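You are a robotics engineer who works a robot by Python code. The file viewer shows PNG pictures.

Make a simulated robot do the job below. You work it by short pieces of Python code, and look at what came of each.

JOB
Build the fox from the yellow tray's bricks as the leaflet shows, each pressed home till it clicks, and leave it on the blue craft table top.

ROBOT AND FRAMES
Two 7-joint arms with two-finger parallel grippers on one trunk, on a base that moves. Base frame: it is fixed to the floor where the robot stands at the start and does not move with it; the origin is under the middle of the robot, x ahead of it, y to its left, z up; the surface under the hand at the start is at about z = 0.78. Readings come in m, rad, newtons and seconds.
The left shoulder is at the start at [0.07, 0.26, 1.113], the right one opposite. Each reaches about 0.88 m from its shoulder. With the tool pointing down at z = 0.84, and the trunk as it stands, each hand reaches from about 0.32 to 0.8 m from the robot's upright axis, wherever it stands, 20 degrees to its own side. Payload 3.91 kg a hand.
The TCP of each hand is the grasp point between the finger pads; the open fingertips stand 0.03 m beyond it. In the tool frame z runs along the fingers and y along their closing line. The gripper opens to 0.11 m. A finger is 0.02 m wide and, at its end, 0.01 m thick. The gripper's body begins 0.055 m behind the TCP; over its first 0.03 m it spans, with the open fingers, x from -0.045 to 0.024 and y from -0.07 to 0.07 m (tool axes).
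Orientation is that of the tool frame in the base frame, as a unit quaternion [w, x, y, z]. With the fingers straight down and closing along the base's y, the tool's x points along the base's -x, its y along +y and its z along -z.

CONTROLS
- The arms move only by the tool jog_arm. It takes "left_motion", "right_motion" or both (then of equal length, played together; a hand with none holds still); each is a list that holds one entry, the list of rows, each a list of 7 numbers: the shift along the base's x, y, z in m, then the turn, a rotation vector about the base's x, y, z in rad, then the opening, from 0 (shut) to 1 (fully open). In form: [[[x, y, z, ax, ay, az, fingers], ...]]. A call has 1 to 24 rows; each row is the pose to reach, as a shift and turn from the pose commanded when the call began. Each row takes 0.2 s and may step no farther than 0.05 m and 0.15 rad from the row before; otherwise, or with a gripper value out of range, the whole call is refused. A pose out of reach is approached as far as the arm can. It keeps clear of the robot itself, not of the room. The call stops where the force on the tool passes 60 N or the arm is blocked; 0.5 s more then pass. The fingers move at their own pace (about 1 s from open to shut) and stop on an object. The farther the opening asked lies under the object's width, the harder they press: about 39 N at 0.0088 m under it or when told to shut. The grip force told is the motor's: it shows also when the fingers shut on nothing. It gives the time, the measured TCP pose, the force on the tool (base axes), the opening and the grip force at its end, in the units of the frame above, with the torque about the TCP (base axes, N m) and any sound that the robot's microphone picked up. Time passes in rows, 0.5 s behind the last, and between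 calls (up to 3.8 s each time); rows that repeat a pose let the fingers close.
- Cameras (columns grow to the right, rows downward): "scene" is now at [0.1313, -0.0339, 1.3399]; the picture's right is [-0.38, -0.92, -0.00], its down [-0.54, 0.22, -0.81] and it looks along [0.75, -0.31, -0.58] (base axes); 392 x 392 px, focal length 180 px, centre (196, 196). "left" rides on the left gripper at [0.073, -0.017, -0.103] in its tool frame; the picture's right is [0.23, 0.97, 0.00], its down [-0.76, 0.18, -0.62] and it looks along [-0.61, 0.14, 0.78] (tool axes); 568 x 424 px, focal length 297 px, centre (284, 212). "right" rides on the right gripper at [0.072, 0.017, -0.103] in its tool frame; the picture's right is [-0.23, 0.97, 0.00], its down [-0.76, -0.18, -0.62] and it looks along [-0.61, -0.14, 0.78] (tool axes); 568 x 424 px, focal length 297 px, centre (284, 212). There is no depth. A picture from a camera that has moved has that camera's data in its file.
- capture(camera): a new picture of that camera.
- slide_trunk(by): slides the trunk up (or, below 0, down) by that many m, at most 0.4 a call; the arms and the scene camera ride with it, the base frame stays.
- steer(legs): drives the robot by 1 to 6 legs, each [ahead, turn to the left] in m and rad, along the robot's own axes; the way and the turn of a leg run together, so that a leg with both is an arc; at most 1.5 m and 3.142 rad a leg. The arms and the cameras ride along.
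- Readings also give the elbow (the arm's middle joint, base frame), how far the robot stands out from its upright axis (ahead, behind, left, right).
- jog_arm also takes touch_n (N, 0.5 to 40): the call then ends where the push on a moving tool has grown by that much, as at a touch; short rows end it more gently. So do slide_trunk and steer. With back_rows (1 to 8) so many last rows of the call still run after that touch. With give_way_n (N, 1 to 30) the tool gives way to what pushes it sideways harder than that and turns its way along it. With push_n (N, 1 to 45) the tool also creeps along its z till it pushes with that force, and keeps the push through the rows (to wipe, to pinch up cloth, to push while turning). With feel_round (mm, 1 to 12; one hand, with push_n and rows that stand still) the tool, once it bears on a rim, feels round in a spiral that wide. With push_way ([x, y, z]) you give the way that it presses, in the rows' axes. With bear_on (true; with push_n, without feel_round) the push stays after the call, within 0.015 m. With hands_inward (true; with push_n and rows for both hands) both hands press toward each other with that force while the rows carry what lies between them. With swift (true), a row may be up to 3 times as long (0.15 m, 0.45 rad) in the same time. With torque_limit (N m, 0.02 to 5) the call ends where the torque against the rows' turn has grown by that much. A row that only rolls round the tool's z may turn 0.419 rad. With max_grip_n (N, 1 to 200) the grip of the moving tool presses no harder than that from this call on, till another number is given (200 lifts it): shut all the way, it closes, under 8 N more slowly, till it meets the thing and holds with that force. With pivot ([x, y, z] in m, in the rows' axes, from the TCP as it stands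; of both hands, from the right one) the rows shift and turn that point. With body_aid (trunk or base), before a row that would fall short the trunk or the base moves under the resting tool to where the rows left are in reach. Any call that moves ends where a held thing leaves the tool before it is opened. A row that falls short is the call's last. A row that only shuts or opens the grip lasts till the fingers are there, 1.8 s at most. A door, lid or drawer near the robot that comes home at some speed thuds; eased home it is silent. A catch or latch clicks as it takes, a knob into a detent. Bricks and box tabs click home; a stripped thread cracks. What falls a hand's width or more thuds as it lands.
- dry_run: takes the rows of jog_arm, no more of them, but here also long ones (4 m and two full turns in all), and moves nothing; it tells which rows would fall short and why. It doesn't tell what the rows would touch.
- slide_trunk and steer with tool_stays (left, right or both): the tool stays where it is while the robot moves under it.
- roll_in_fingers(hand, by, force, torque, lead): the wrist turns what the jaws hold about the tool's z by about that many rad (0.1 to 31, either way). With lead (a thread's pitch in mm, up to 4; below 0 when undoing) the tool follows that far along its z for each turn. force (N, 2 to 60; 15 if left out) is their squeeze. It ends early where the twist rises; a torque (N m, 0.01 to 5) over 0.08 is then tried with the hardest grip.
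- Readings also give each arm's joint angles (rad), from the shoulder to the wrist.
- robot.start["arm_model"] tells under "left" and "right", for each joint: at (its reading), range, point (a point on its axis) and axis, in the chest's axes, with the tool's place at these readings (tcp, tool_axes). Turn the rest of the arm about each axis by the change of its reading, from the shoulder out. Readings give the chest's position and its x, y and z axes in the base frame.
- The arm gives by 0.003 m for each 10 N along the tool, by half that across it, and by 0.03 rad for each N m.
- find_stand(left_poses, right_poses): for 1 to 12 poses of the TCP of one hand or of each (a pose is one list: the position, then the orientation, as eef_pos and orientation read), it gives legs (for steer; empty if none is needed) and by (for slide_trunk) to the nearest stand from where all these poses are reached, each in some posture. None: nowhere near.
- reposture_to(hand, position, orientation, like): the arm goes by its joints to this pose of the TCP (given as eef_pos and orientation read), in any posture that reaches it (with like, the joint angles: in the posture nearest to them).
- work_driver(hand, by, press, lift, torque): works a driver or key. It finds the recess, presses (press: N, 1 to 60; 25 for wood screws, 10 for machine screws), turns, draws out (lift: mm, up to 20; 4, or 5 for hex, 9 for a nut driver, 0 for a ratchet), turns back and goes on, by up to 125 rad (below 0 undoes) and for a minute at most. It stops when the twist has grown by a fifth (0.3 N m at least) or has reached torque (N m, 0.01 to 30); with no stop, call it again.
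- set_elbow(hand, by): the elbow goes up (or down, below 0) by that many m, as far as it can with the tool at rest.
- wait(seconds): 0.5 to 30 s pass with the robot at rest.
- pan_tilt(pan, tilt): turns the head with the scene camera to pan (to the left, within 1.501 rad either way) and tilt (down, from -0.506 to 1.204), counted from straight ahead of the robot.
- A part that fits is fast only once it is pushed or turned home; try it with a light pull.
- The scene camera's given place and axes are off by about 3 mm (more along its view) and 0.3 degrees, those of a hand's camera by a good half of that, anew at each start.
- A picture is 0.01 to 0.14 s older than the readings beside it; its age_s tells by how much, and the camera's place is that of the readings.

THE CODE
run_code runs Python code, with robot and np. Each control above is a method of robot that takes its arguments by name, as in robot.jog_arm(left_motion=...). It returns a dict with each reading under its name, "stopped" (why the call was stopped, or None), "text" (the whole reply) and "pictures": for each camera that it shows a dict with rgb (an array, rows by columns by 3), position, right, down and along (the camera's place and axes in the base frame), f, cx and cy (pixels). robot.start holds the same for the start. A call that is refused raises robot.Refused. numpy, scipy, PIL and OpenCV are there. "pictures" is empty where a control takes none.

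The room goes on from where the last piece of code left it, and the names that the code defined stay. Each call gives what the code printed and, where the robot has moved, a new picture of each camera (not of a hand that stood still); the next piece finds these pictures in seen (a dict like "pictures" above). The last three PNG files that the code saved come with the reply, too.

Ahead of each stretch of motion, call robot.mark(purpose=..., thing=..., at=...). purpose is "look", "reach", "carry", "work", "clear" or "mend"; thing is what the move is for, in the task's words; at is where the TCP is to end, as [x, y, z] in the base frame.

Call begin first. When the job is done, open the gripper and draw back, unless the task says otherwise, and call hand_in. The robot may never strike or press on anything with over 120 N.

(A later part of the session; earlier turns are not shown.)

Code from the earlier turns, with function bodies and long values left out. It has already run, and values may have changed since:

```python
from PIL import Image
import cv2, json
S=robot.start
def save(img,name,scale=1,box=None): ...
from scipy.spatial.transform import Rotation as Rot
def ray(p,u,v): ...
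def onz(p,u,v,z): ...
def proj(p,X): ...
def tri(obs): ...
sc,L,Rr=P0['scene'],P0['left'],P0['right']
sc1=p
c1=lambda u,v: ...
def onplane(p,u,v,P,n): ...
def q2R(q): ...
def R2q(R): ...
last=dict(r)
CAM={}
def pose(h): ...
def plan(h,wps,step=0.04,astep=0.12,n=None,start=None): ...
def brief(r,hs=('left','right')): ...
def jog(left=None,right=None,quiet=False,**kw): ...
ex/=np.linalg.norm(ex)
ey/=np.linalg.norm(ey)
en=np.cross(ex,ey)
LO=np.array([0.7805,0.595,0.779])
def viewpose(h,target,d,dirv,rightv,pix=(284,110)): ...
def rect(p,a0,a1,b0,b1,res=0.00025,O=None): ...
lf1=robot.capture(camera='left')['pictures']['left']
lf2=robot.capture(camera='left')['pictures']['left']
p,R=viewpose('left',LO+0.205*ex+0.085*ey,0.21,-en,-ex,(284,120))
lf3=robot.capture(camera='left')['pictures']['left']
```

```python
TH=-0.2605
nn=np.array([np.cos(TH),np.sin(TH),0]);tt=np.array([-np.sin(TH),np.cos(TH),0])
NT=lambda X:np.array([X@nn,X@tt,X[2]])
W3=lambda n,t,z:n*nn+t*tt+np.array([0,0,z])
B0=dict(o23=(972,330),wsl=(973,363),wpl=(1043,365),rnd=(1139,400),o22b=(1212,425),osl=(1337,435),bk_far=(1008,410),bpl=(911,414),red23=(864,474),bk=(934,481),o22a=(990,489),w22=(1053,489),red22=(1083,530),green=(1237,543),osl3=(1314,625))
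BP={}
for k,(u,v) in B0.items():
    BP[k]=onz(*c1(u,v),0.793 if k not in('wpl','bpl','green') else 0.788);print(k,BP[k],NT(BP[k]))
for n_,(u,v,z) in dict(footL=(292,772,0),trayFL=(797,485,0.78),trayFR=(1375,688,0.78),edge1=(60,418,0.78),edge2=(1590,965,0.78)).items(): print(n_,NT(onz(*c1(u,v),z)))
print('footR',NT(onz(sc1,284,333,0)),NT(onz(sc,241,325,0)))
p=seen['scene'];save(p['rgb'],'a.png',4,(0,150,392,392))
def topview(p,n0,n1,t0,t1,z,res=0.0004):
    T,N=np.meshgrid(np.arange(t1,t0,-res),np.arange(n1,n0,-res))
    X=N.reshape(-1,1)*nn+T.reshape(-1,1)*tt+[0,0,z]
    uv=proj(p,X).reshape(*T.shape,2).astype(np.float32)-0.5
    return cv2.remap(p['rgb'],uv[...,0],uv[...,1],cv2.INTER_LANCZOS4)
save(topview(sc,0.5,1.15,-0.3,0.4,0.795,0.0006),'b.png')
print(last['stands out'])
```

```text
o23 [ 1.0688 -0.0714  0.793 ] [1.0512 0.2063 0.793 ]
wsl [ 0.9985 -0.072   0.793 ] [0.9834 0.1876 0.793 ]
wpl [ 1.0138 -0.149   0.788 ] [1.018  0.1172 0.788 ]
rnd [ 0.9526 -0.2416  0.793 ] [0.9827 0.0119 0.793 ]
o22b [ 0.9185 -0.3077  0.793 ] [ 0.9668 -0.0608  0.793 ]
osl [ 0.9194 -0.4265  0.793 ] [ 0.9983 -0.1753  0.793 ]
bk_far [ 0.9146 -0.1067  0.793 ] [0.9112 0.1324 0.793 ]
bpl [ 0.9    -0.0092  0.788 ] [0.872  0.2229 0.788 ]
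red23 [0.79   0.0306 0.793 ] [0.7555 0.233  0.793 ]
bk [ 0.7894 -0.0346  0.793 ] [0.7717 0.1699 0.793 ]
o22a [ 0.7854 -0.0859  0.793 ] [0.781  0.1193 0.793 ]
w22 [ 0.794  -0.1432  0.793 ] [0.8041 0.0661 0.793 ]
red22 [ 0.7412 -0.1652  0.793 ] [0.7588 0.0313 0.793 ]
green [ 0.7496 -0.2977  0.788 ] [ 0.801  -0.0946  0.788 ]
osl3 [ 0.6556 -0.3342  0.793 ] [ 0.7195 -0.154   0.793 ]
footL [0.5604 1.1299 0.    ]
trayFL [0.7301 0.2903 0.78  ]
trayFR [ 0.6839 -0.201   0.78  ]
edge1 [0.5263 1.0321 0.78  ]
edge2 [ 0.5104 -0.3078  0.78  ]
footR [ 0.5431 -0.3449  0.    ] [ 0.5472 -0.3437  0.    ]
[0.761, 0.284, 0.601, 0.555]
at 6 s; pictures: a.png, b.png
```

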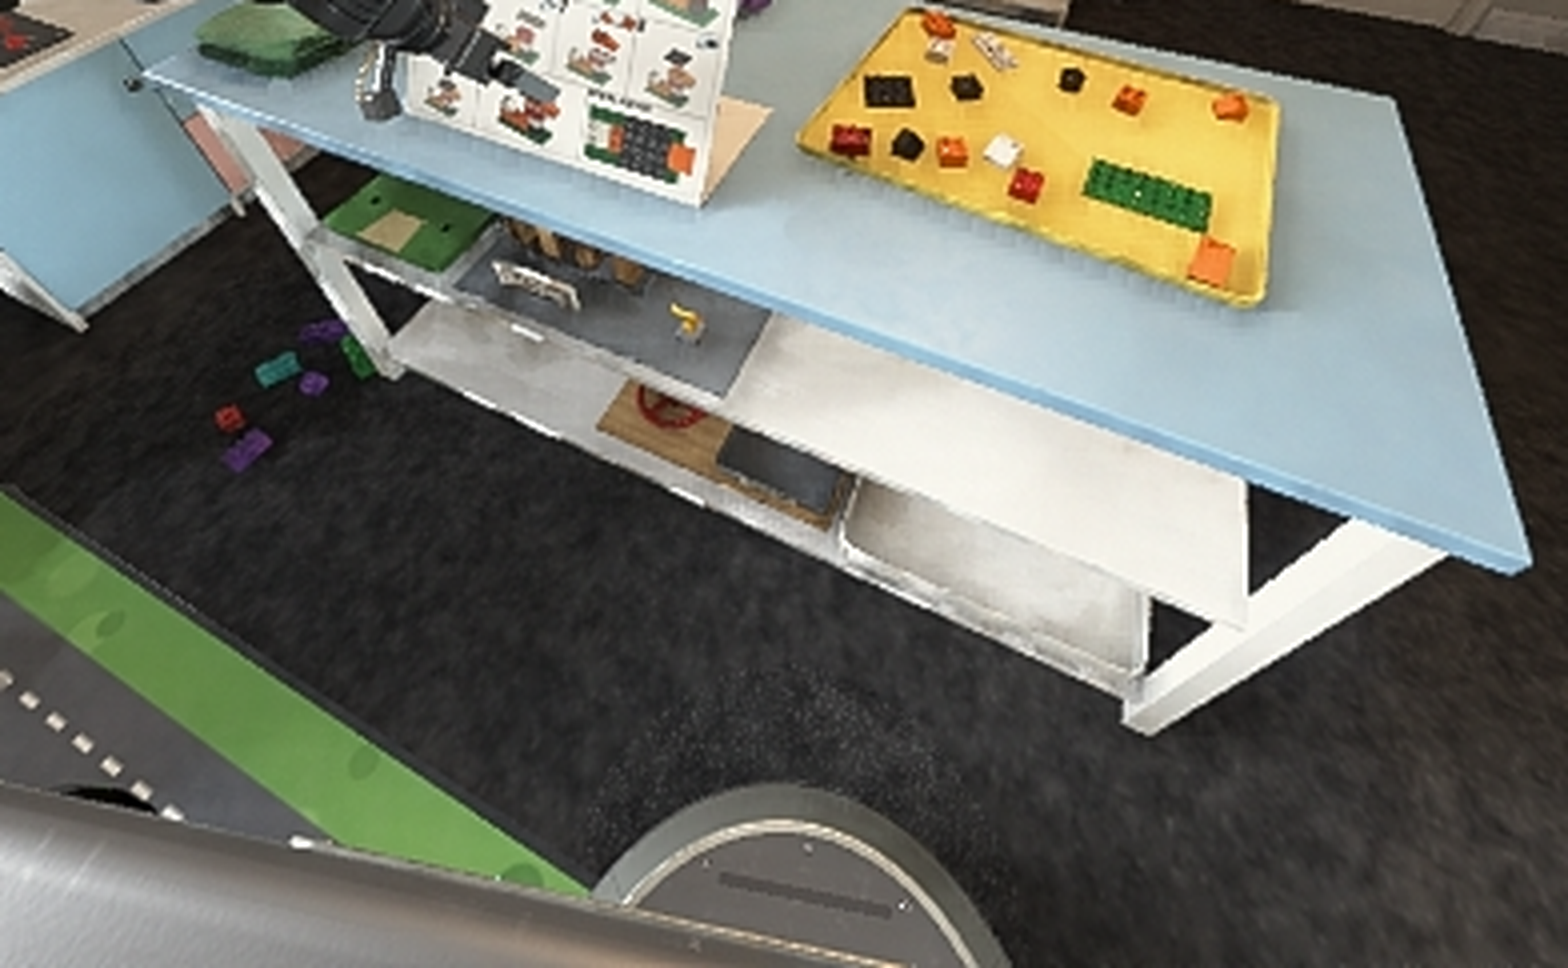

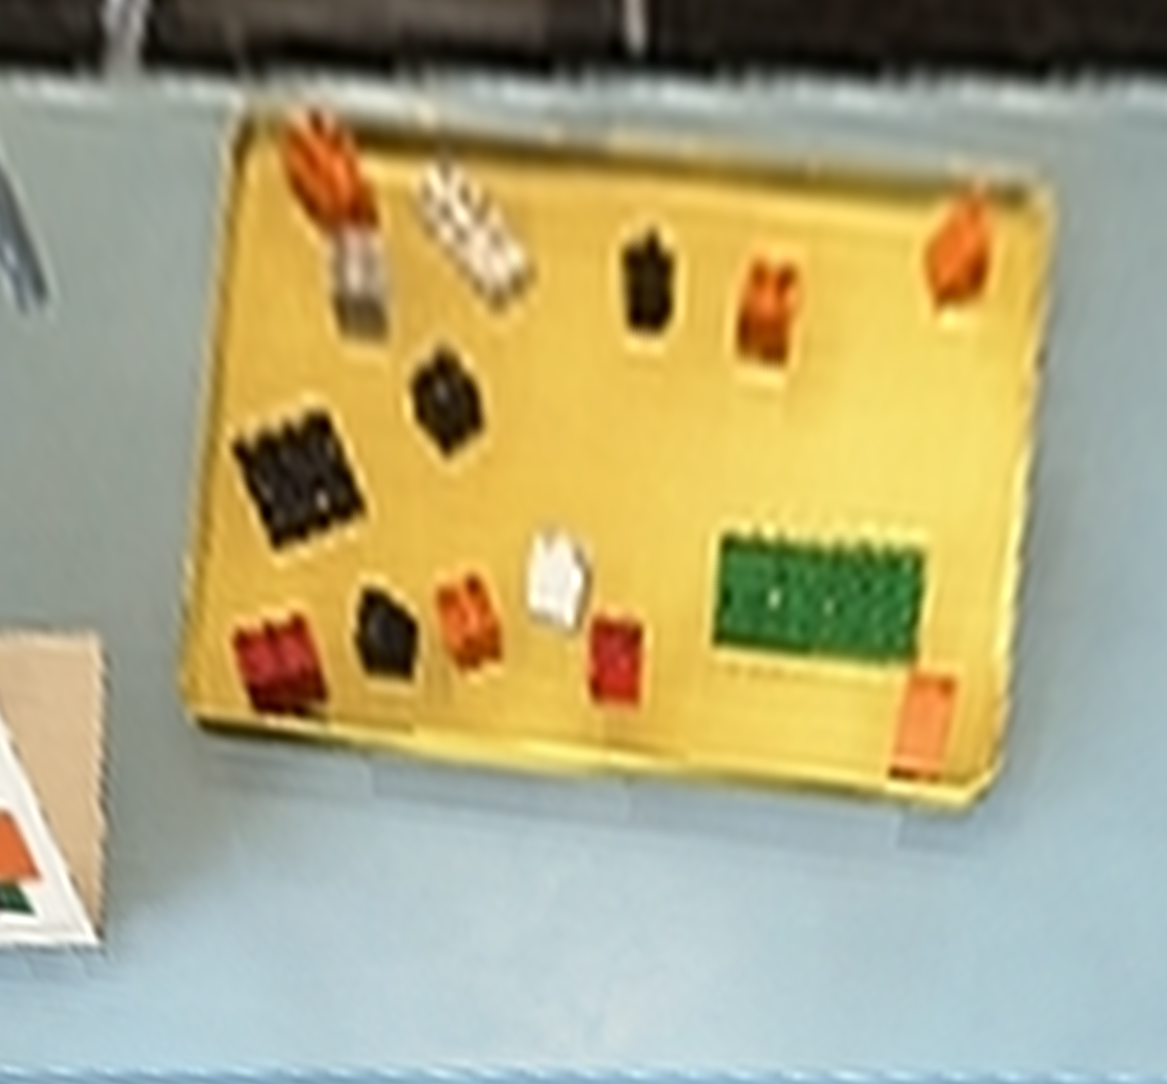

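```python
from scipy.optimize import least_squares
BP['w22'],BP['wsl']=BP['wsl'],BP['w22']
AM=S['arm_model']
def fk(h,q,full=False):
    m=AM[h];R=np.eye(3);t=np.zeros(3);pts=[]
    for i in range(7):
        a=np.array(m['axis'][i]);a=a/np.linalg.norm(a);P=np.array(m['point'][i])
        pts.append(R@P+t)
        Ri=Rot.from_rotvec(a*(q[i]-m['at'][i])).as_matrix()
        t=t+R@(P-Ri@P);R=R@Ri
    o=(R@np.array(m['tcp'])+t,R@np.array(m['tool_axes']).T)
    return o+(np.array(pts),) if full else o
print(fk('left',last['left_joint angles'])[0]+last['chest position'],last['left_eef_pos'])
def down(psi):  # psi: deg in table frame of the tool's forward (-x) direction
    return Rot.from_euler('z',np.radians(psi)+TH)*Rot.from_euler('y',np.pi)
def ik(h,p,R,chest,head,q0,wq=0.003):
    Rc=Rot.from_euler('z',head);pl=Rc.inv().apply(p-chest);Rl=(Rc.inv()*R).as_matrix()
    lo,hi=np.array(AM[h]['range']).T
    def f(q):
        a,b=fk(h,q);return np.r_[a-pl,0.3*Rot.from_matrix(b@Rl.T).as_rotvec(),wq*(q-q0)[:6]]
    best=None
    for q7 in(q0[6],-2,0,2):
        s=least_squares(f,np.clip(np.r_[q0[:6],q7],lo+.01,hi-.01),bounds=(lo,hi))
        if best is None or s.cost<best.cost-1e-7:best=s
    return best.x,np.linalg.norm(best.fun[:6])
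# base radius
for z in(0.1,0.2,0.3):print(z,[round(float(np.linalg.norm(onz(seen['scene'],u/4,150+v/4,z)[:2])),3) for u,v in[(600,880),(790,783),(1005,960)]])
print('dresser',onz(sc,281,193,0),onz(sc,380,293,0))
head=TH+np.radians(-35);chest=W3(0.23,-0.04,1.113)
q0=np.array(S['left_joint angles'])
for k,psi in dict(o23=33,w22=-85,wpl=35,rnd=-45,o22b=-95,osl=-45,bk_far=-50,bpl=-68,red23=-75,o22a=-65,wsl=-90,green=-92,osl3=-187).items():
    q,e=ik('left',np.r_[BP[k][:2],0.82],down(psi),chest,head,q0);print(k,q.round(2),round(e,4))
for t_ in(-0.05,-0.15,-0.25):
  for z in(0.82,0.97):
    q,e=ik('left',W3(0.6,t_,z),down(-90),chest,head,q0);print(t_,z,q.round(2),round(e,4))
```

```text
[0.7096 0.4001 0.9238] [0.7086, 0.3982, 0.9227]
0.1 [0.294, 0.29, 0.295]
0.2 [0.277, 0.277, 0.276]
0.3 [0.261, 0.264, 0.258]
dresser [ 1.4938 -1.8024  0.    ] [ 0.2216 -1.5243  0.    ]
o23 [ 1.76  0.87 -2.42  0.74 -1.14  0.59  2.7 ] 0.0001
w22 [ 2.    1.05 -2.5   1.31 -1.08  0.34  0.94] 0.0001
wpl [ 1.81  0.88 -2.28  1.06 -1.17  0.38  3.  ] 0.0001
rnd [ 1.86  0.72 -2.38  1.26 -1.04  0.39  1.95] 0.0001
o22b [ 1.83  0.58 -2.34  1.23 -1.04  0.41  1.2 ] 0.0001
osl [ 1.65  0.14 -2.56  0.52 -1.02  0.86  1.98] 0.0001
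bk_far [ 2.1   1.08 -2.51  1.7  -1.07  0.18  1.86] 0.0001
bpl [ 2.23  1.39 -2.48  1.81 -1.3   0.05  1.36] 0.0001
red23 [ 1.43  1.65 -1.56  2.27 -1.47 -0.07  1.49] 0.0006
o22a [ 2.17  1.18 -2.5   2.23 -1.15 -0.05  1.98] 0.0001
wsl [ 2.09  1.   -2.46  2.12 -1.06  0.01  1.61] 0.0001
green [ 1.93  0.58 -2.3   1.91 -0.98  0.12  1.83] 0.0001
osl3 [ 1.9   0.39 -2.21  2.01 -0.99  0.07  0.47] 0.0001
-0.05 0.82 [ 2.08  0.17 -2.57  2.51 -0.6  -0.26  2.53] 0.0135
-0.05 0.97 [ 2.66  0.22 -2.57  2.51 -0.44  0.33  2.5 ] 0.0261
-0.15 0.82 [ 1.87  0.2  -2.1   2.3  -1.03 -0.07  2.61] 0.0001
-0.15 0.97 [ 2.22  0.3  -1.89  2.35 -1.05  0.36  2.65] 0.0001
-0.25 0.82 [ 1.86  0.02 -2.08  1.96 -1.    0.1   2.5 ] 0.0001
-0.25 0.97 [ 2.15  0.1  -1.89  1.99 -1.1   0.43  2.51] 0.0001
at 6 s; pictures: none, as the robot has not moved
```

```python
p=np.array([0.43,0.35,1.08]);R=Rot.from_euler('z',np.radians(-30))*Rot.from_euler('y',np.pi)
rows=plan('left',[(p,R)]);d=robot.dry_run(left_motion=[rows])['text'];print(d)
if 'every row' in d:
    robot.mark(purpose='reach',thing='green plate',at=p.tolist())
    r=jog(left=rows);print(r['left_elbow'],r['chest position'])
```

```text
every row is in reach
t 8.3 stopped: None
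  left [0.4306, 0.351, 1.0807] [0.0, 0.257, 0.966, -0.002] F [0.2, -0.2, -0.8] T [0.02, -0.04, 0.02] open 0.1102 gf 0.0 q [2.62, 0.761, -2.288, 2.042, -1.339, 0.665, 2.142]
  > left joints allow a turn about the tool's z of: [5.061, -0.873]
[0.233, 0.5048, 1.3556] [0.0002, 0.001, 1.1122]
at 8 s; pictures: scene, left
```

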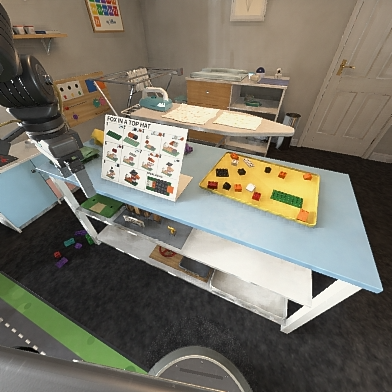

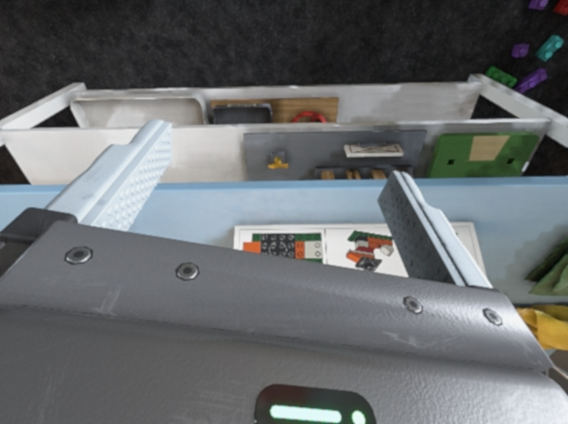

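```python
def line2(obs):
    A=[];b=[]
    for p,u,v in obs:
        o,d=ray(p,u,v);o=NT(o);d=NT(d);A.append([d[2],-d[0]]);b.append(o[0]*d[2]-o[2]*d[0])
    return np.linalg.solve(A,b)
print(line2([(seen['left'],280,86),(seen['scene'],650/4,150+482/4)]))
print(line2([(seen['left'],280,124),(seen['scene'],720/4,150+414/4)]))
print(line2([(seen['left'],280,182),(seen['scene'],900/4,150+358/4)]))
print(NT(onz(seen['left'],72,84,0)),NT(onz(seen['left'],480,75,0)))
sc2=seen['scene']
```

```text
[0.5749 0.0193]
[0.5699 0.3946]
[0.7195 0.455 ]
[ 0.5499 -0.3728  0.    ] [0.563  1.1622 0.    ]
at 8 s; pictures: none, as the robot has not moved
```

```python
turn=np.radians(-50);chord=0.232;arc=chord*(abs(turn)/2)/np.sin(abs(turn)/2)
b=chord*np.array([np.cos(turn/2),np.sin(turn/2),0])
robot.mark(purpose='reach',thing='green plate',at=(b+Rot.from_euler('z',turn).apply(pose('left')[0])).tolist())
r=robot.steer(legs=[[float(arc),float(turn)]]);last.update(r);print(r['text']);print(NT(np.array(r['chest position'])))
r=robot.pan_tilt(pan=0.5,tilt=0.85);last.update(r)
```

```text
time: 11.7
left_eef_pos: [0.7552, -0.2023, 1.081]
left_orientation: [-0.002, 0.644, 0.765, -0.002]
left_ft_force: [-0.7, 0.4, -0.2]
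left_wrist_torque: [-0.01, -0.02, 0.02]
left_opening: 0.1102
left_gripper_force: 0.0
left_joint angles: [2.616, 0.757, -2.288, 2.037, -1.342, 0.667, 2.133]
left_elbow: [0.7435, 0.048, 1.3545]
right_eef_pos: [0.178, -0.7291, 1.1183]
right_orientation: [-0.001, 0.423, 0.906, 0.0]
right_ft_force: [0.0, 0.1, -1.2]
right_wrist_torque: [0.04, 0.04, -0.02]
right_opening: 0.1102
right_gripper_force: 0.0
right_joint angles: [-0.382, 2.508, 0.443, 1.738, -1.241, 0.805, 2.281]
right_elbow: [-0.0178, -0.5653, 1.3933]
trunk travel left (down, up): [-0.622, 0.318]
robot x, y, heading: [0.2119, -0.1016, -0.87]
stands out: [0.519, 0.284, 0.584, 0.555]
chest position: [0.2105, -0.0987, 1.1115]
chest axes: [[0.6413, -0.7673, 0.0003], [0.7673, 0.6413, -0.0002], [-0.0001, 0.0004, 1.0]]
head pan, tilt: [0.148, 0.749]
[ 0.2288 -0.0412  1.1115]
at 13 s; pictures: scene, right, left
```

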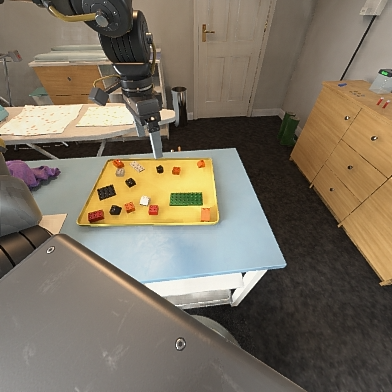

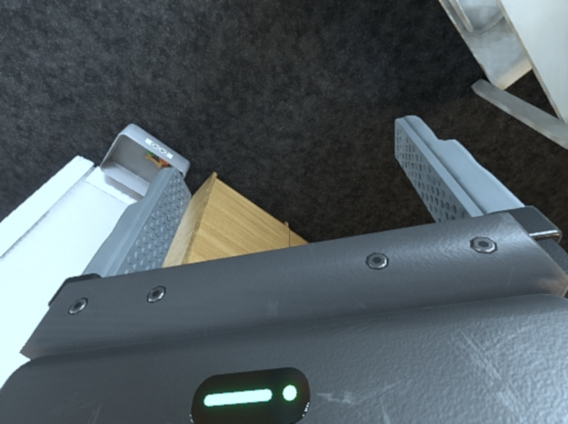

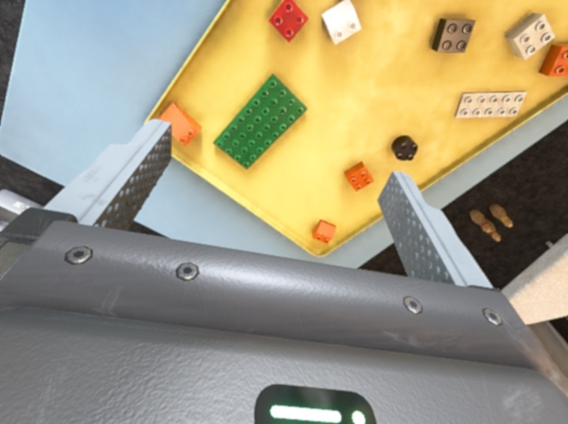

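```python
ov=seen['left'];sc3=seen['scene']
save(topview(ov,0.67,1.1,-0.23,0.3,0.8,0.0003),'a.png')
save(topview(sc3,0.67,1.1,-0.23,0.3,0.8,0.0003),'b.png')
save(ov['rgb'],'c.png',4,(140,0,568,260))
```

```text
at 13 s; pictures: a.png, b.png, c.png
```

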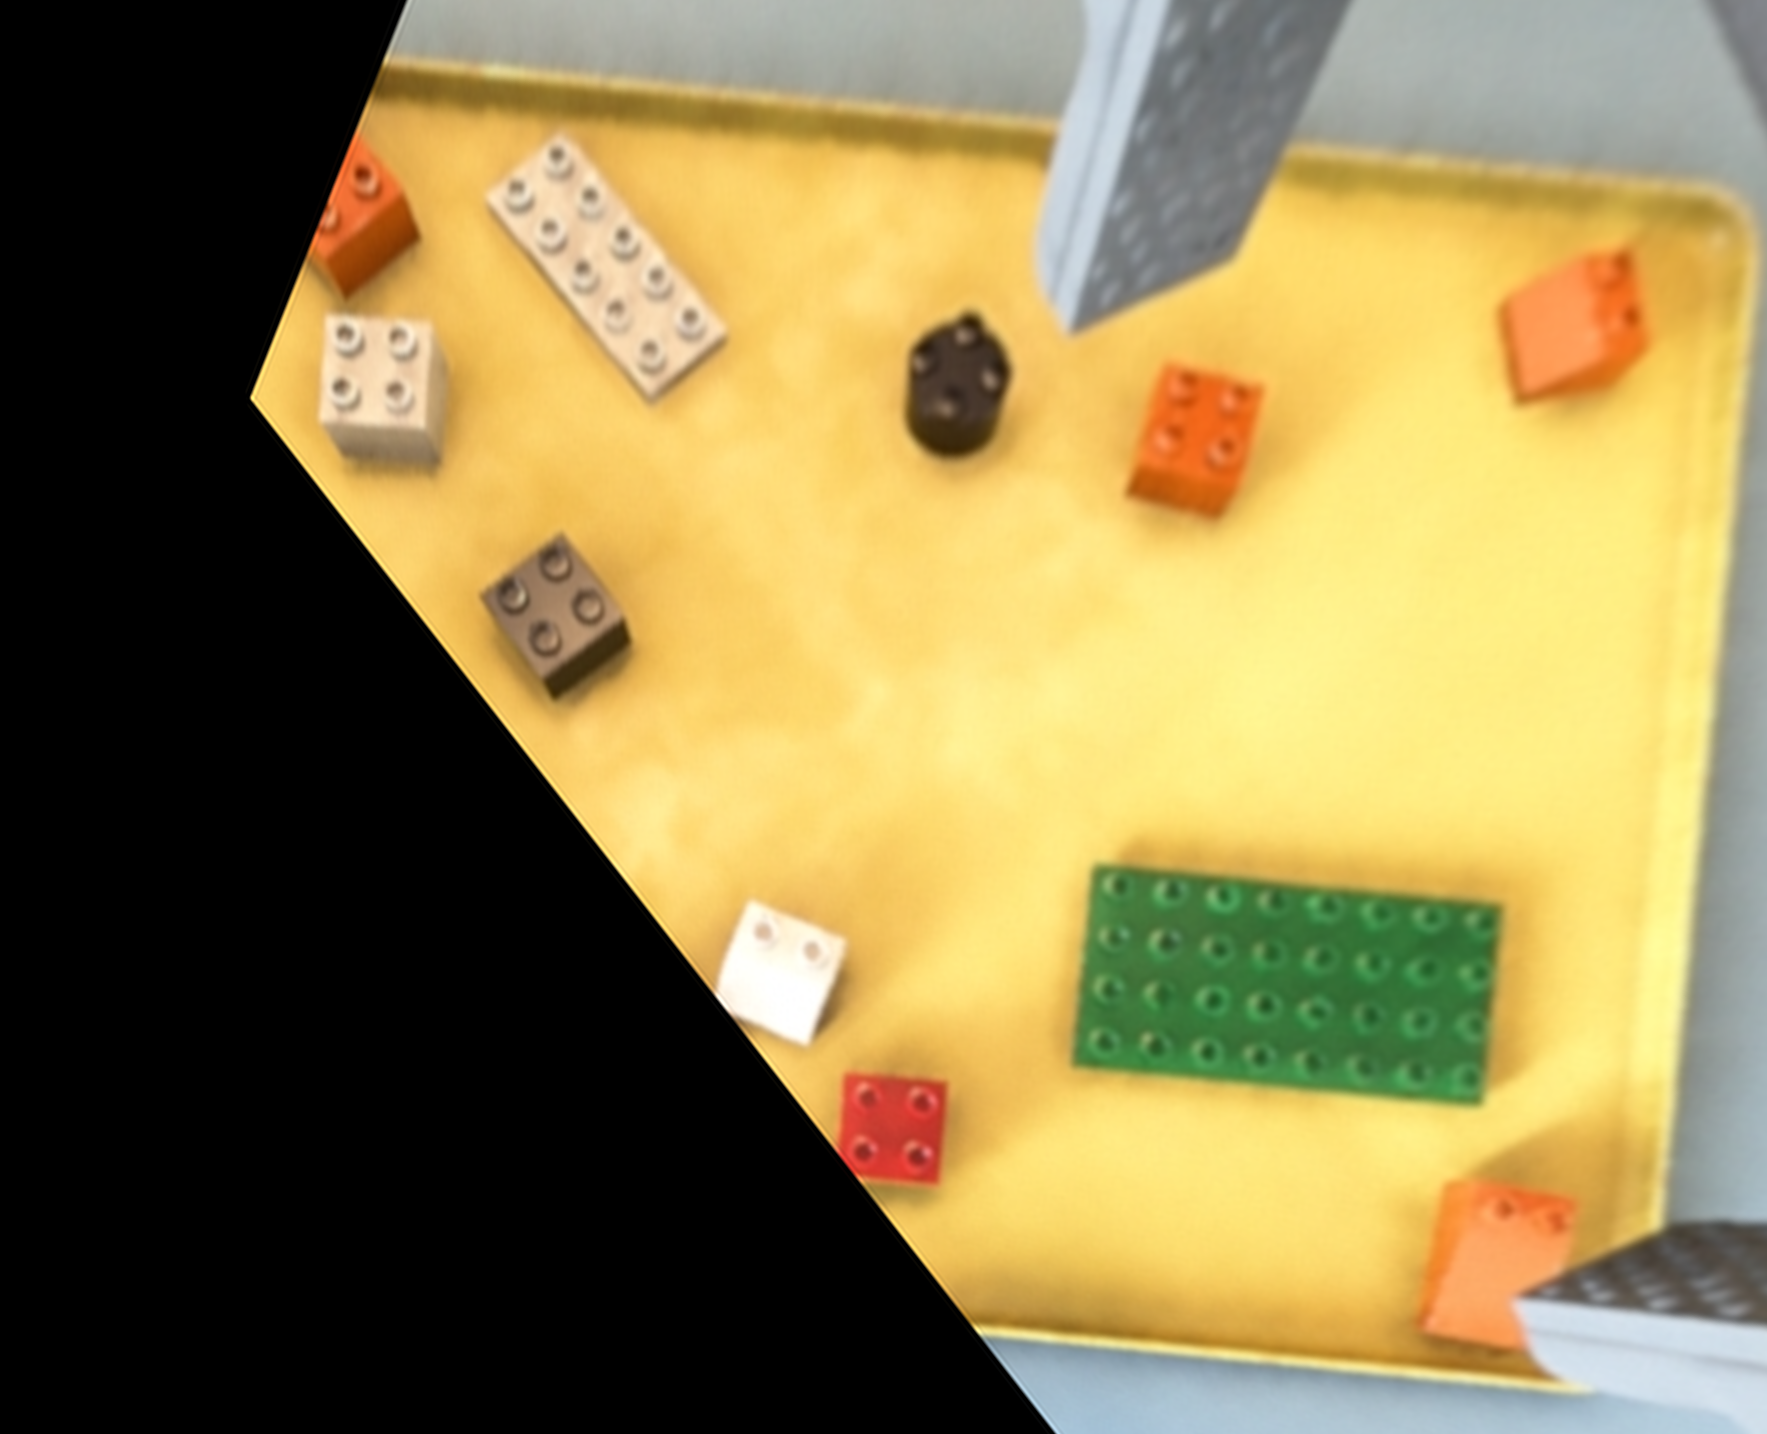

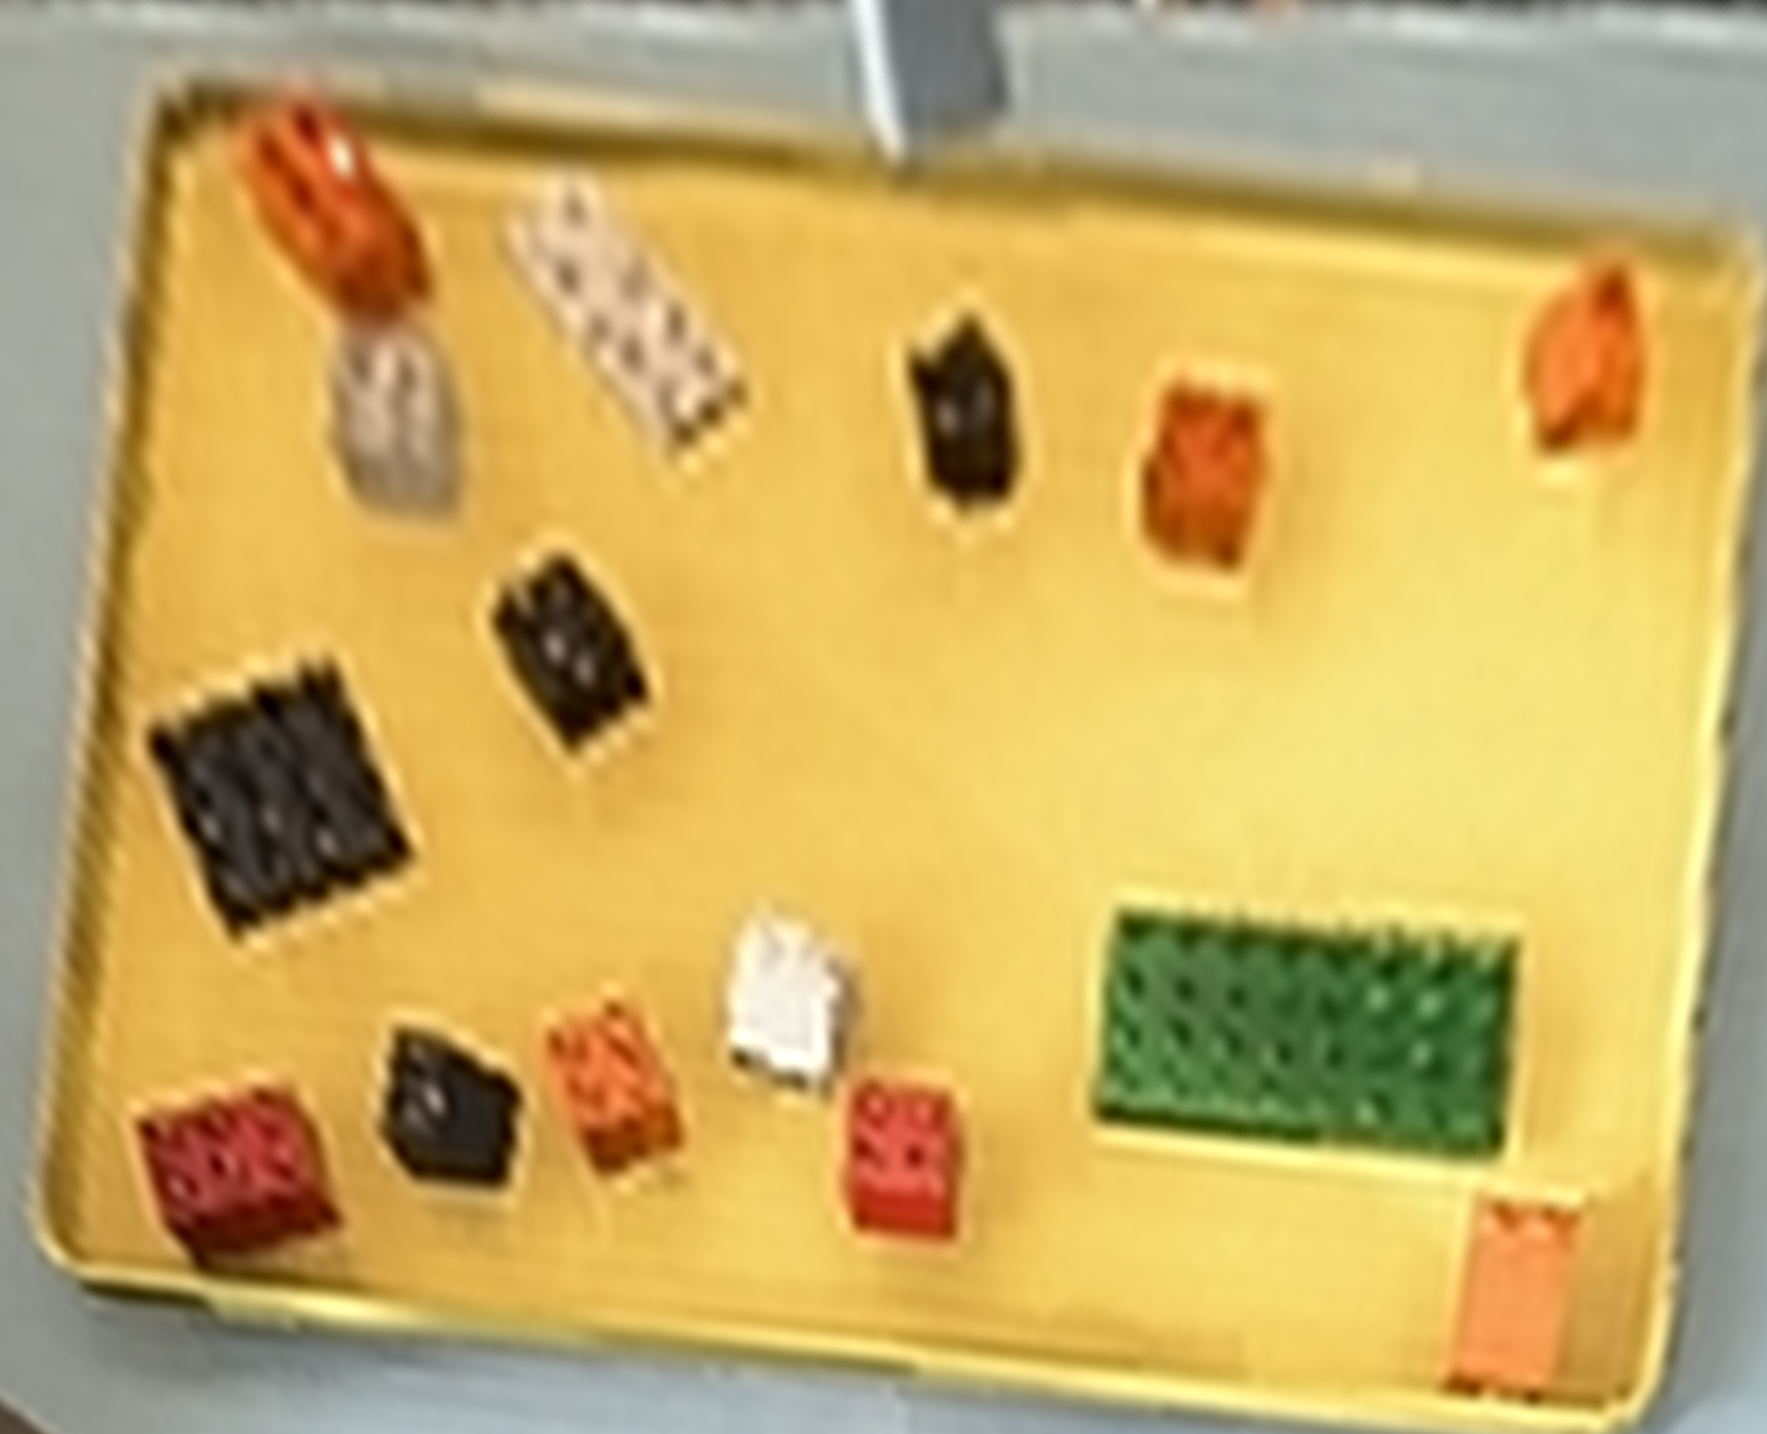

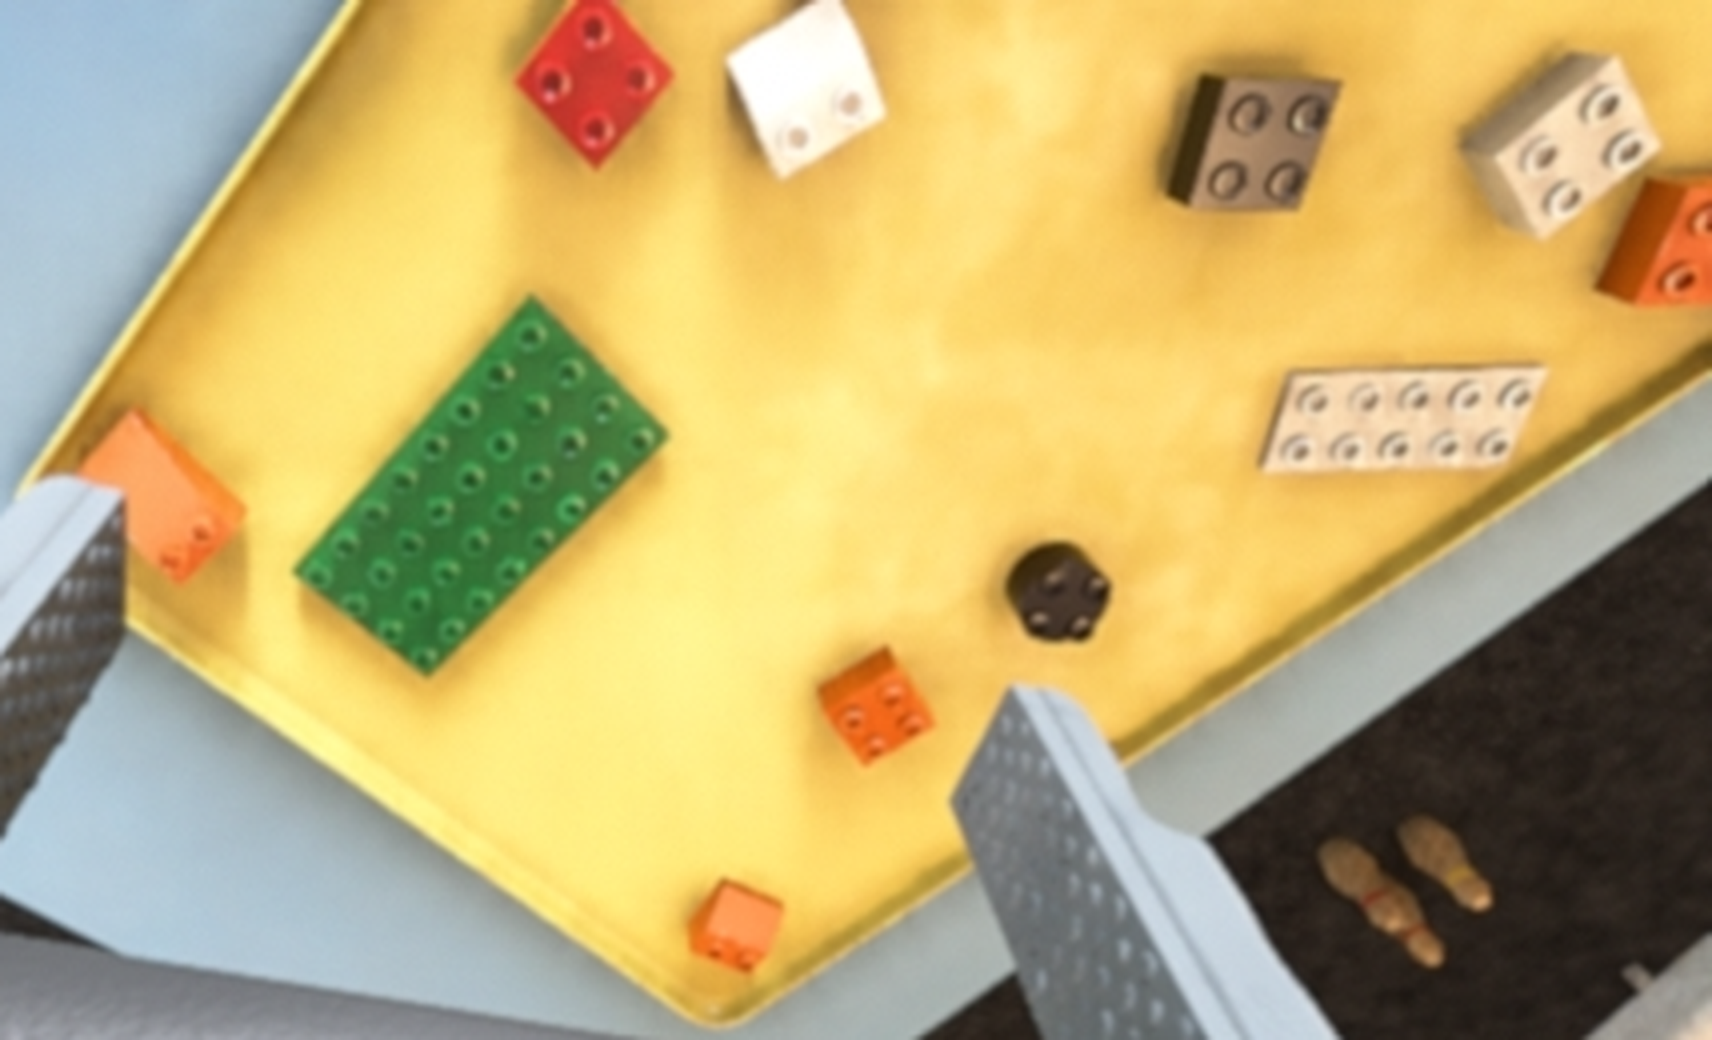

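```python
from scipy.spatial import ConvexHull
from scipy.ndimage import map_coordinates, gaussian_filter
from PIL import ImageDraw
PIT=0.016;HB=0.0192;HP=0.0064;GAP=0.0001;SR=0.0047;SH=0.004;LIP=0.004
KIND=dict(green=(8,4,HP,'b'),o23=(3,2,HB,'b'),bk_far=(2,2,HB,'b'),o22a=(2,2,HB,'b'),o22b=(2,2,HB,'b'),wsl=(2,2,HB,'s'),osl=(2,2,HB,'s'),w22=(2,2,HB,'b'),red23=(3,2,HB,'b'),wpl=(5,2,HP,'b'),osl3=(3,2,HB,'s'),bpl=(4,4,HP,'b'),rnd=(2,2,HB,'r'),red22=(2,2,HB,'b'))
def hull(V): return np.unique(ConvexHull(V).equations.round(7),axis=0)
def geom(k):
    a,b,h,ty=KIND[k];x=a*PIT/2-GAP;y=b*PIT/2-GAP;pts=[];tan=[];typ=[];sol=[]
    def seg(A,B):
        A=np.array(A);B=np.array(B);l=np.linalg.norm(B-A);m=max(1,int((l-0.002)/0.0012))
        for s in (0.001+(np.arange(m)+.5)/m*(l-0.002)): pts.append(A+(B-A)*s/l);tan.append((B-A)/l);typ.append(0)
    def circ(cx,cy,z,r,m,t):
        for w in np.arange(m)*2*np.pi/m: pts.append([cx+r*np.cos(w),cy+r*np.sin(w),z]);tan.append([-np.sin(w),np.cos(w),0]);typ.append(t)
    def cyl(cx,cy,z0,z1,r,m): return np.array([[cx+r*np.cos(w),cy+r*np.sin(w),z] for w in np.arange(m)*2*np.pi/m for z in(z0,z1)])
    if ty=='r':
        circ(0,0,0,x,72,0);circ(0,0,h,x,72,0);sol.append(cyl(0,0,0,h,x,24))
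    else:
        pr=[(-x,0),(x,0),(x,h),(-x,h)] if ty=='b' else [(-x,0),(x,0),(x,LIP),(-x+PIT,h),(-x,h)]
        for i,(u,w) in enumerate(pr):
            u2,w2=pr[(i+1)%len(pr)];seg((u,-y,w),(u,y,w))
            for s in(-y,y): seg((u,s,w),(u2,s,w2))
        sol.append(np.array([(u,s,w) for u,w in pr for s in(-y,y)]))
    for i in range(a if ty!='s' else 1):
        for j in range(b):
            cx=(i-(a-1)/2)*PIT;cy=(j-(b-1)/2)*PIT
            circ(cx,cy,h+SH,SR,16,1);sol.append(cyl(cx,cy,h,h+SH,SR,10))
    return dict(p=np.array(pts),t=np.array(tan),k=np.array(typ),s=sol)
def moved(g,T,R): return dict(p=R.apply(g['p'])+T,t=R.apply(g['t']),k=g['k'],s=[R.apply(v)+T for v in g['s']])
def join(gs): return dict(p=np.vstack([g['p'] for g in gs]),t=np.vstack([g['t'] for g in gs]),k=np.concatenate([g['k'] for g in gs]),s=sum([g['s'] for g in gs],[]))
def TR_(x):
    R=Rot.from_euler('z',np.radians(x[3])+TH)
    if len(x)>4:R=R*Rot.from_euler('xy',np.radians(x[4:6]))
    return W3(*x[:3]),R
def hidden(X,C,sols,eps=0.0004):
    D=C-X;D/=np.linalg.norm(D,axis=1)[:,None];hid=np.zeros(len(X),bool)
    for V in sols:
        E=hull(V);num=-(X@E[:,:3].T+E[:,3]);den=D@E[:,:3].T;den[np.abs(den)<1e-9]=1e-9
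        t=num/den;t0=np.maximum(np.where(den<0,t,-9).max(1),0);t1=np.where(den>0,t,9).min(1)
        hid|=(t1-t0)>eps
    return hid
CT=np.array([0.073,-0.017,-0.103]);CR=CAM['left'][1]
def toolof(p):
    Rc=Rot.from_matrix(np.stack([p['right'],p['down'],p['along']],1));Rt=Rc*CR.inv()
    return p['position']-Rt.apply(CT),Rt
def fingers(p):
    if 'open' not in p: return []
    T,R=toolof(p);o=p['open']/2;out=[]
    for s in(-1,1):
        out.append(R.apply([(x*w,s*y,z) for z,w,th in((0.032,0.0125,0.013),(-0.06,0.016,0.03)) for x in(-1,1) for y in(o-0.001,o+th)])+T)
    out.append(R.apply([(x,y,z) for x in(-0.3,0.024) for y in(-0.08,0.08) for z in(-0.053,-0.08)])+T)
    return out
def visible(g,x,p,occ=()):
    G=moved(g,*TR_(x));uv=proj(p,G['p']);H,Wd=p['rgb'].shape[:2]
    return ~hidden(G['p'],p['position'],G['s']+fingers(p)+list(occ))&(uv[:,0]>3)&(uv[:,0]<Wd-3)&(uv[:,1]>3)&(uv[:,1]<H-3)
def match(g,x,p,vis,rad,thr=2.5):
    T,R=TR_(x);P=g['p'][vis];X=R.apply(P)+T;uv=proj(p,X);d=proj(p,X+1e-4*R.apply(g['t'][vis]))-uv
    d/=np.linalg.norm(d,axis=1)[:,None]+1e-12;nr=np.stack([-d[:,1],d[:,0]],1)
    s=np.arange(-rad-0.5,rad+0.51,0.1);Q=(uv[:,None]+s[None,:,None]*nr[:,None]-0.5).astype(np.float32)
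    if 'sm' not in p: p['sm']=cv2.GaussianBlur(p['rgb'].astype(np.float32),(0,0),0.5)
    I=sum(cv2.remap(p['sm'],Q[...,0]+np.float32(a)*d[:,None,0].astype(np.float32),Q[...,1]+np.float32(a)*d[:,None,1].astype(np.float32),cv2.INTER_CUBIC) for a in(-1,0,1))/3
    Gd=np.linalg.norm(I[:,10:]-I[:,:-10],axis=2);s=s[5:-5]
    pk=np.zeros_like(Gd);pk[:,1:-1]=Gd[:,1:-1]*((Gd[:,1:-1]>=Gd[:,2:])&(Gd[:,1:-1]>=Gd[:,:-2]))
    j=(pk*np.exp(-0.5*(s/(0.8*rad))**2)).argmax(1);st=pk[np.arange(len(j)),j];ok=st>thr
    return P[ok],(uv+s[j][:,None]*nr)[ok],nr[ok],np.sqrt(np.minimum(st[ok],20)/20)
def fit(g,x,pics,free=(0,1,3),rads=(4,2.5,1.5,1.2),studs=False,occ=(),show=True):
    x=np.array(x,float);free=list(free)
    for rad in rads:
        Ms=[match(g,x,p,visible(g,x,p,occ)&((g['k']==0)|studs),rad) for p in pics]
        def f(v):
            y=x.copy();y[free]=v;T,R=TR_(y)
            return np.concatenate([((proj(p,R.apply(P)+T)-uv)*nr).sum(1)*w for p,(P,uv,nr,w) in zip(pics,Ms)])
        s=least_squares(f,x[free],loss='cauchy',f_scale=max(0.35,rad/4),x_scale=[0.001 if i<3 else 1 for i in free]);x[free]=s.x
    if show: print('  fit',x.round(4),'n',len(s.fun),'med',np.median(np.abs(s.fun)).round(2))
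    return x
def overlay(p,items,name,scale=6,box=None,occ=()):
    U=[proj(p,moved(g,*TR_(x))['p'][visible(g,x,p,list(occ)+sum([moved(g2,*TR_(x2))['s'] for g2,x2 in items if g2 is not g],[]))]) for g,x in items];U=np.vstack(U)
    if box is None:
        box=(int(max(0,U[:,0].min()-25)),int(max(0,U[:,1].min()-20)),int(min(p['rgb'].shape[1],U[:,0].max()+25)),int(min(p['rgb'].shape[0],U[:,1].max()+20)))
    scale=min(scale,1500/(box[2]-box[0]))
    im=Image.fromarray(p['rgb']).crop(box);im=im.resize((int(im.width*scale),int(im.height*scale)),Image.BICUBIC);D=ImageDraw.Draw(im)
    for u,v in (U-box[:2])*scale: D.rectangle((u-1,v-1,u+0.5,v+0.5),fill=(255,0,255))
    im.save(name)
GE={k:geom(k) for k in KIND}
ZT=0.783
X={'green':[0.801,-0.092,ZT,-95.5],'wpl':[1.025,0.12,ZT,-141],'w22':[0.986,0.186,ZT,-93],'bk_far':[0.917,0.133,ZT,-141],'o22b':[0.971,-0.059,ZT,-102],'red22':[0.761,0.032,ZT,-94],'wsl':[0.808,0.065,ZT,158],'osl':[1.003,-0.174,ZT,105],'rnd':[0.988,0.012,ZT,-55],'osl3':[0.718,-0.153,ZT,171]}
ov['open']=0.11
for k in X:
    print(k);X[k]=fit(GE[k],X[k],[ov],rads=(3,2,1.5,1.2))
fit(GE['green'],X['green'],[ov],free=(0,1,2,3));fit(GE['wpl'],X['wpl'],[ov],free=(0,1,2,3))
fit(GE['green'],X['green'],[ov,sc3,Rr],free=(0,1,2,3))
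overlay(ov,[(GE[k],X[k]) for k in X],'a.png')
```

```text
green
  fit [  0.8018  -0.09     0.783  -95.9321] n 426 med 0.17
wpl
  fit [   1.0291    0.1203    0.783  -140.476 ] n 271 med 0.19
w22
  fit [  0.9872   0.1868   0.783  -93.8612] n 183 med 0.1
bk_far
  fit [   0.9177    0.1339    0.783  -142.7896] n 178 med 0.25
o22b
  fit [   0.9712   -0.0597    0.783  -105.3038] n 184 med 0.32
red22
  fit [  0.7626   0.0317   0.783  -94.317 ] n 102 med 0.26
wsl
  fit [  0.809    0.0667   0.783  158.2142] n 167 med 0.2
osl
  fit [ 1.0064 -0.1746  0.783  98.2084] n 184 med 0.35
rnd
  fit [  0.9876   0.0124   0.783  -51.2511] n 91 med 0.18
osl3
  fit [  0.7199  -0.1526   0.783  169.1325] n 163 med 0.12
  fit [  0.8078  -0.0931   0.7763 -95.7243] n 473 med 0.19
  fit [   1.0435    0.1234    0.766  -140.5824] n 269 med 0.42
  fit [  0.8077  -0.0928   0.7765 -95.7576] n 1200 med 0.22
at 13 s; pictures: a.png
```

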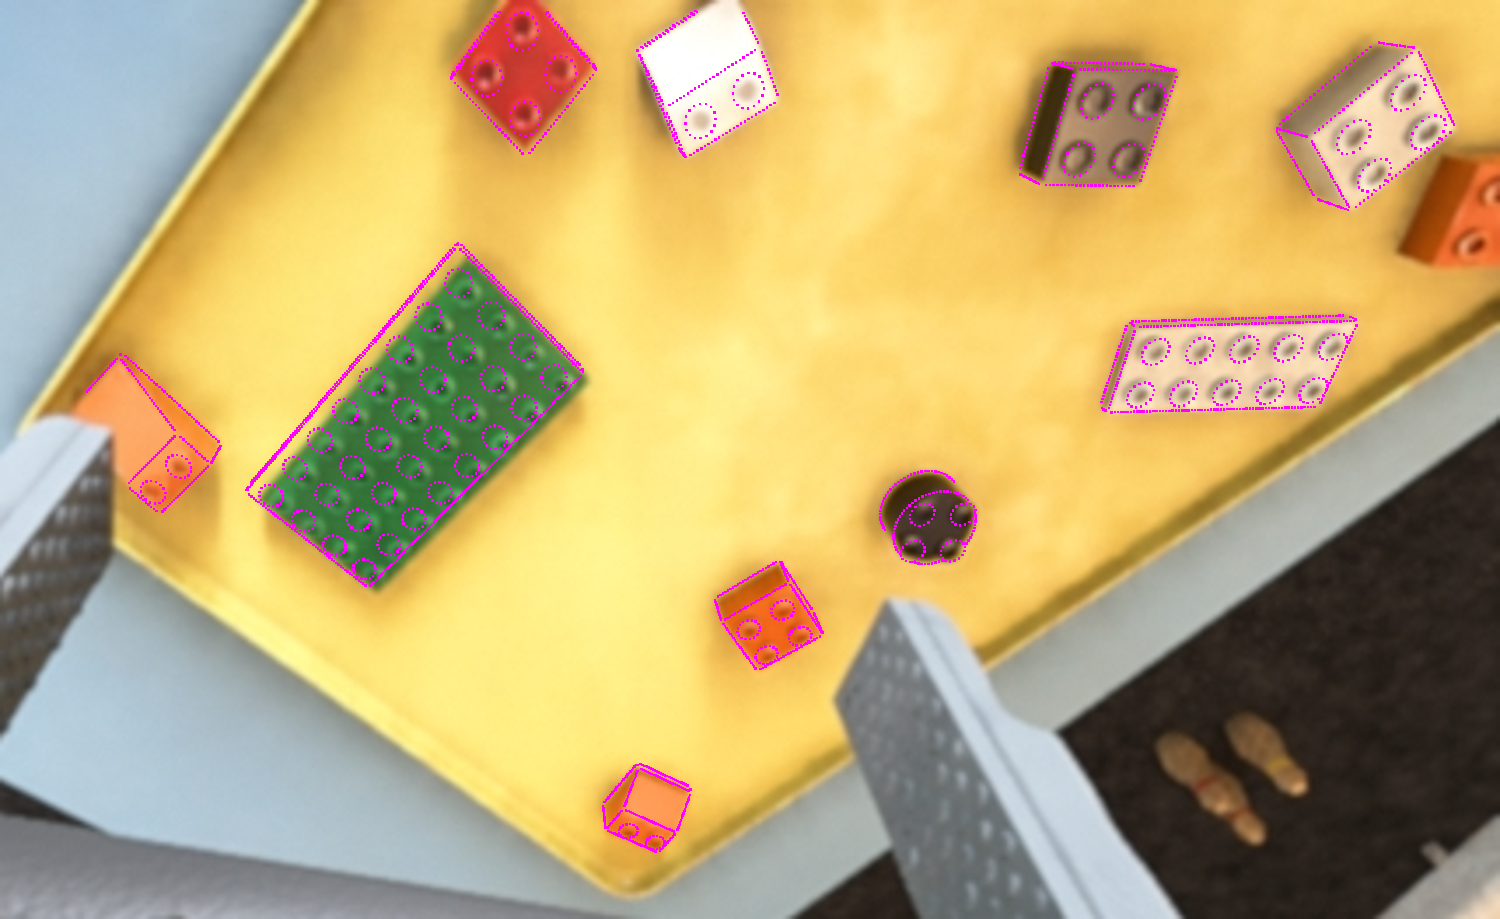

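```python
LOG=[]
def snap(h='left'):
    r=robot.capture(camera=h);p=r['pictures'][h];p['open']=last[h+'_opening'];p['eef']=(np.array(last[h+'_eef_pos']),q2R(last[h+'_orientation']));LOG.append(p);return p
def where(p=None):
    T,R=pose('left') if p is None else toolof(p)
    M=R.as_matrix();f=NT(-M[:,0]);z=NT(M[:,2])
    return np.r_[NT(T),np.degrees(np.arctan2(f[1],f[0])),np.degrees(z[:2])].round(4)
X['green']=np.array([0.805,-0.091,0.78,-95.7])
tgt=W3(0.806,-0.078,0.875)
robot.mark(purpose='reach',thing='green plate',at=W3(0.805,-0.091,0.813).tolist())
r=jog(left=plan('left',[(tgt,down(-95.7),0.082/0.11)]))
g1=snap();print(where(),where(g1),r['chest position'],r['left_elbow'])
x=fit(GE['green'],X['green'],[g1],free=(0,1,2,3),rads=(8,5,3,2,1.5,1.2))
x=fit(GE['green'],x,[g1,ov],free=(0,1,2,3))
overlay(g1,[(GE['green'],x)],'a.png')
```

```text
t 15.0 stopped: None
  left [0.7585, -0.2824, 0.8725] [0.0, 0.822, 0.569, 0.001] F [0.4, -0.2, 0.2] T [0.01, 0.0, 0.0] open 0.0808 gf 0.0 q [2.005, 0.677, -2.183, 1.948, -1.147, 0.195, 1.726]
  > left joints allow a turn about the tool's z of: [4.712, -1.222]
[  0.8056  -0.0775   0.8725 -95.6913   0.0743   0.0873] [  0.8055  -0.0774   0.8732 -95.7874  -0.056    0.2152] [0.2113, -0.0978, 1.1131] [0.8049, -0.0662, 1.2259]
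  fit [  0.8057  -0.0932   0.7803 -95.7581] n 347 med 0.11
  fit [  0.8058  -0.0925   0.7805 -95.6897] n 662 med 0.37
at 15 s; pictures: scene, left, a.png
```

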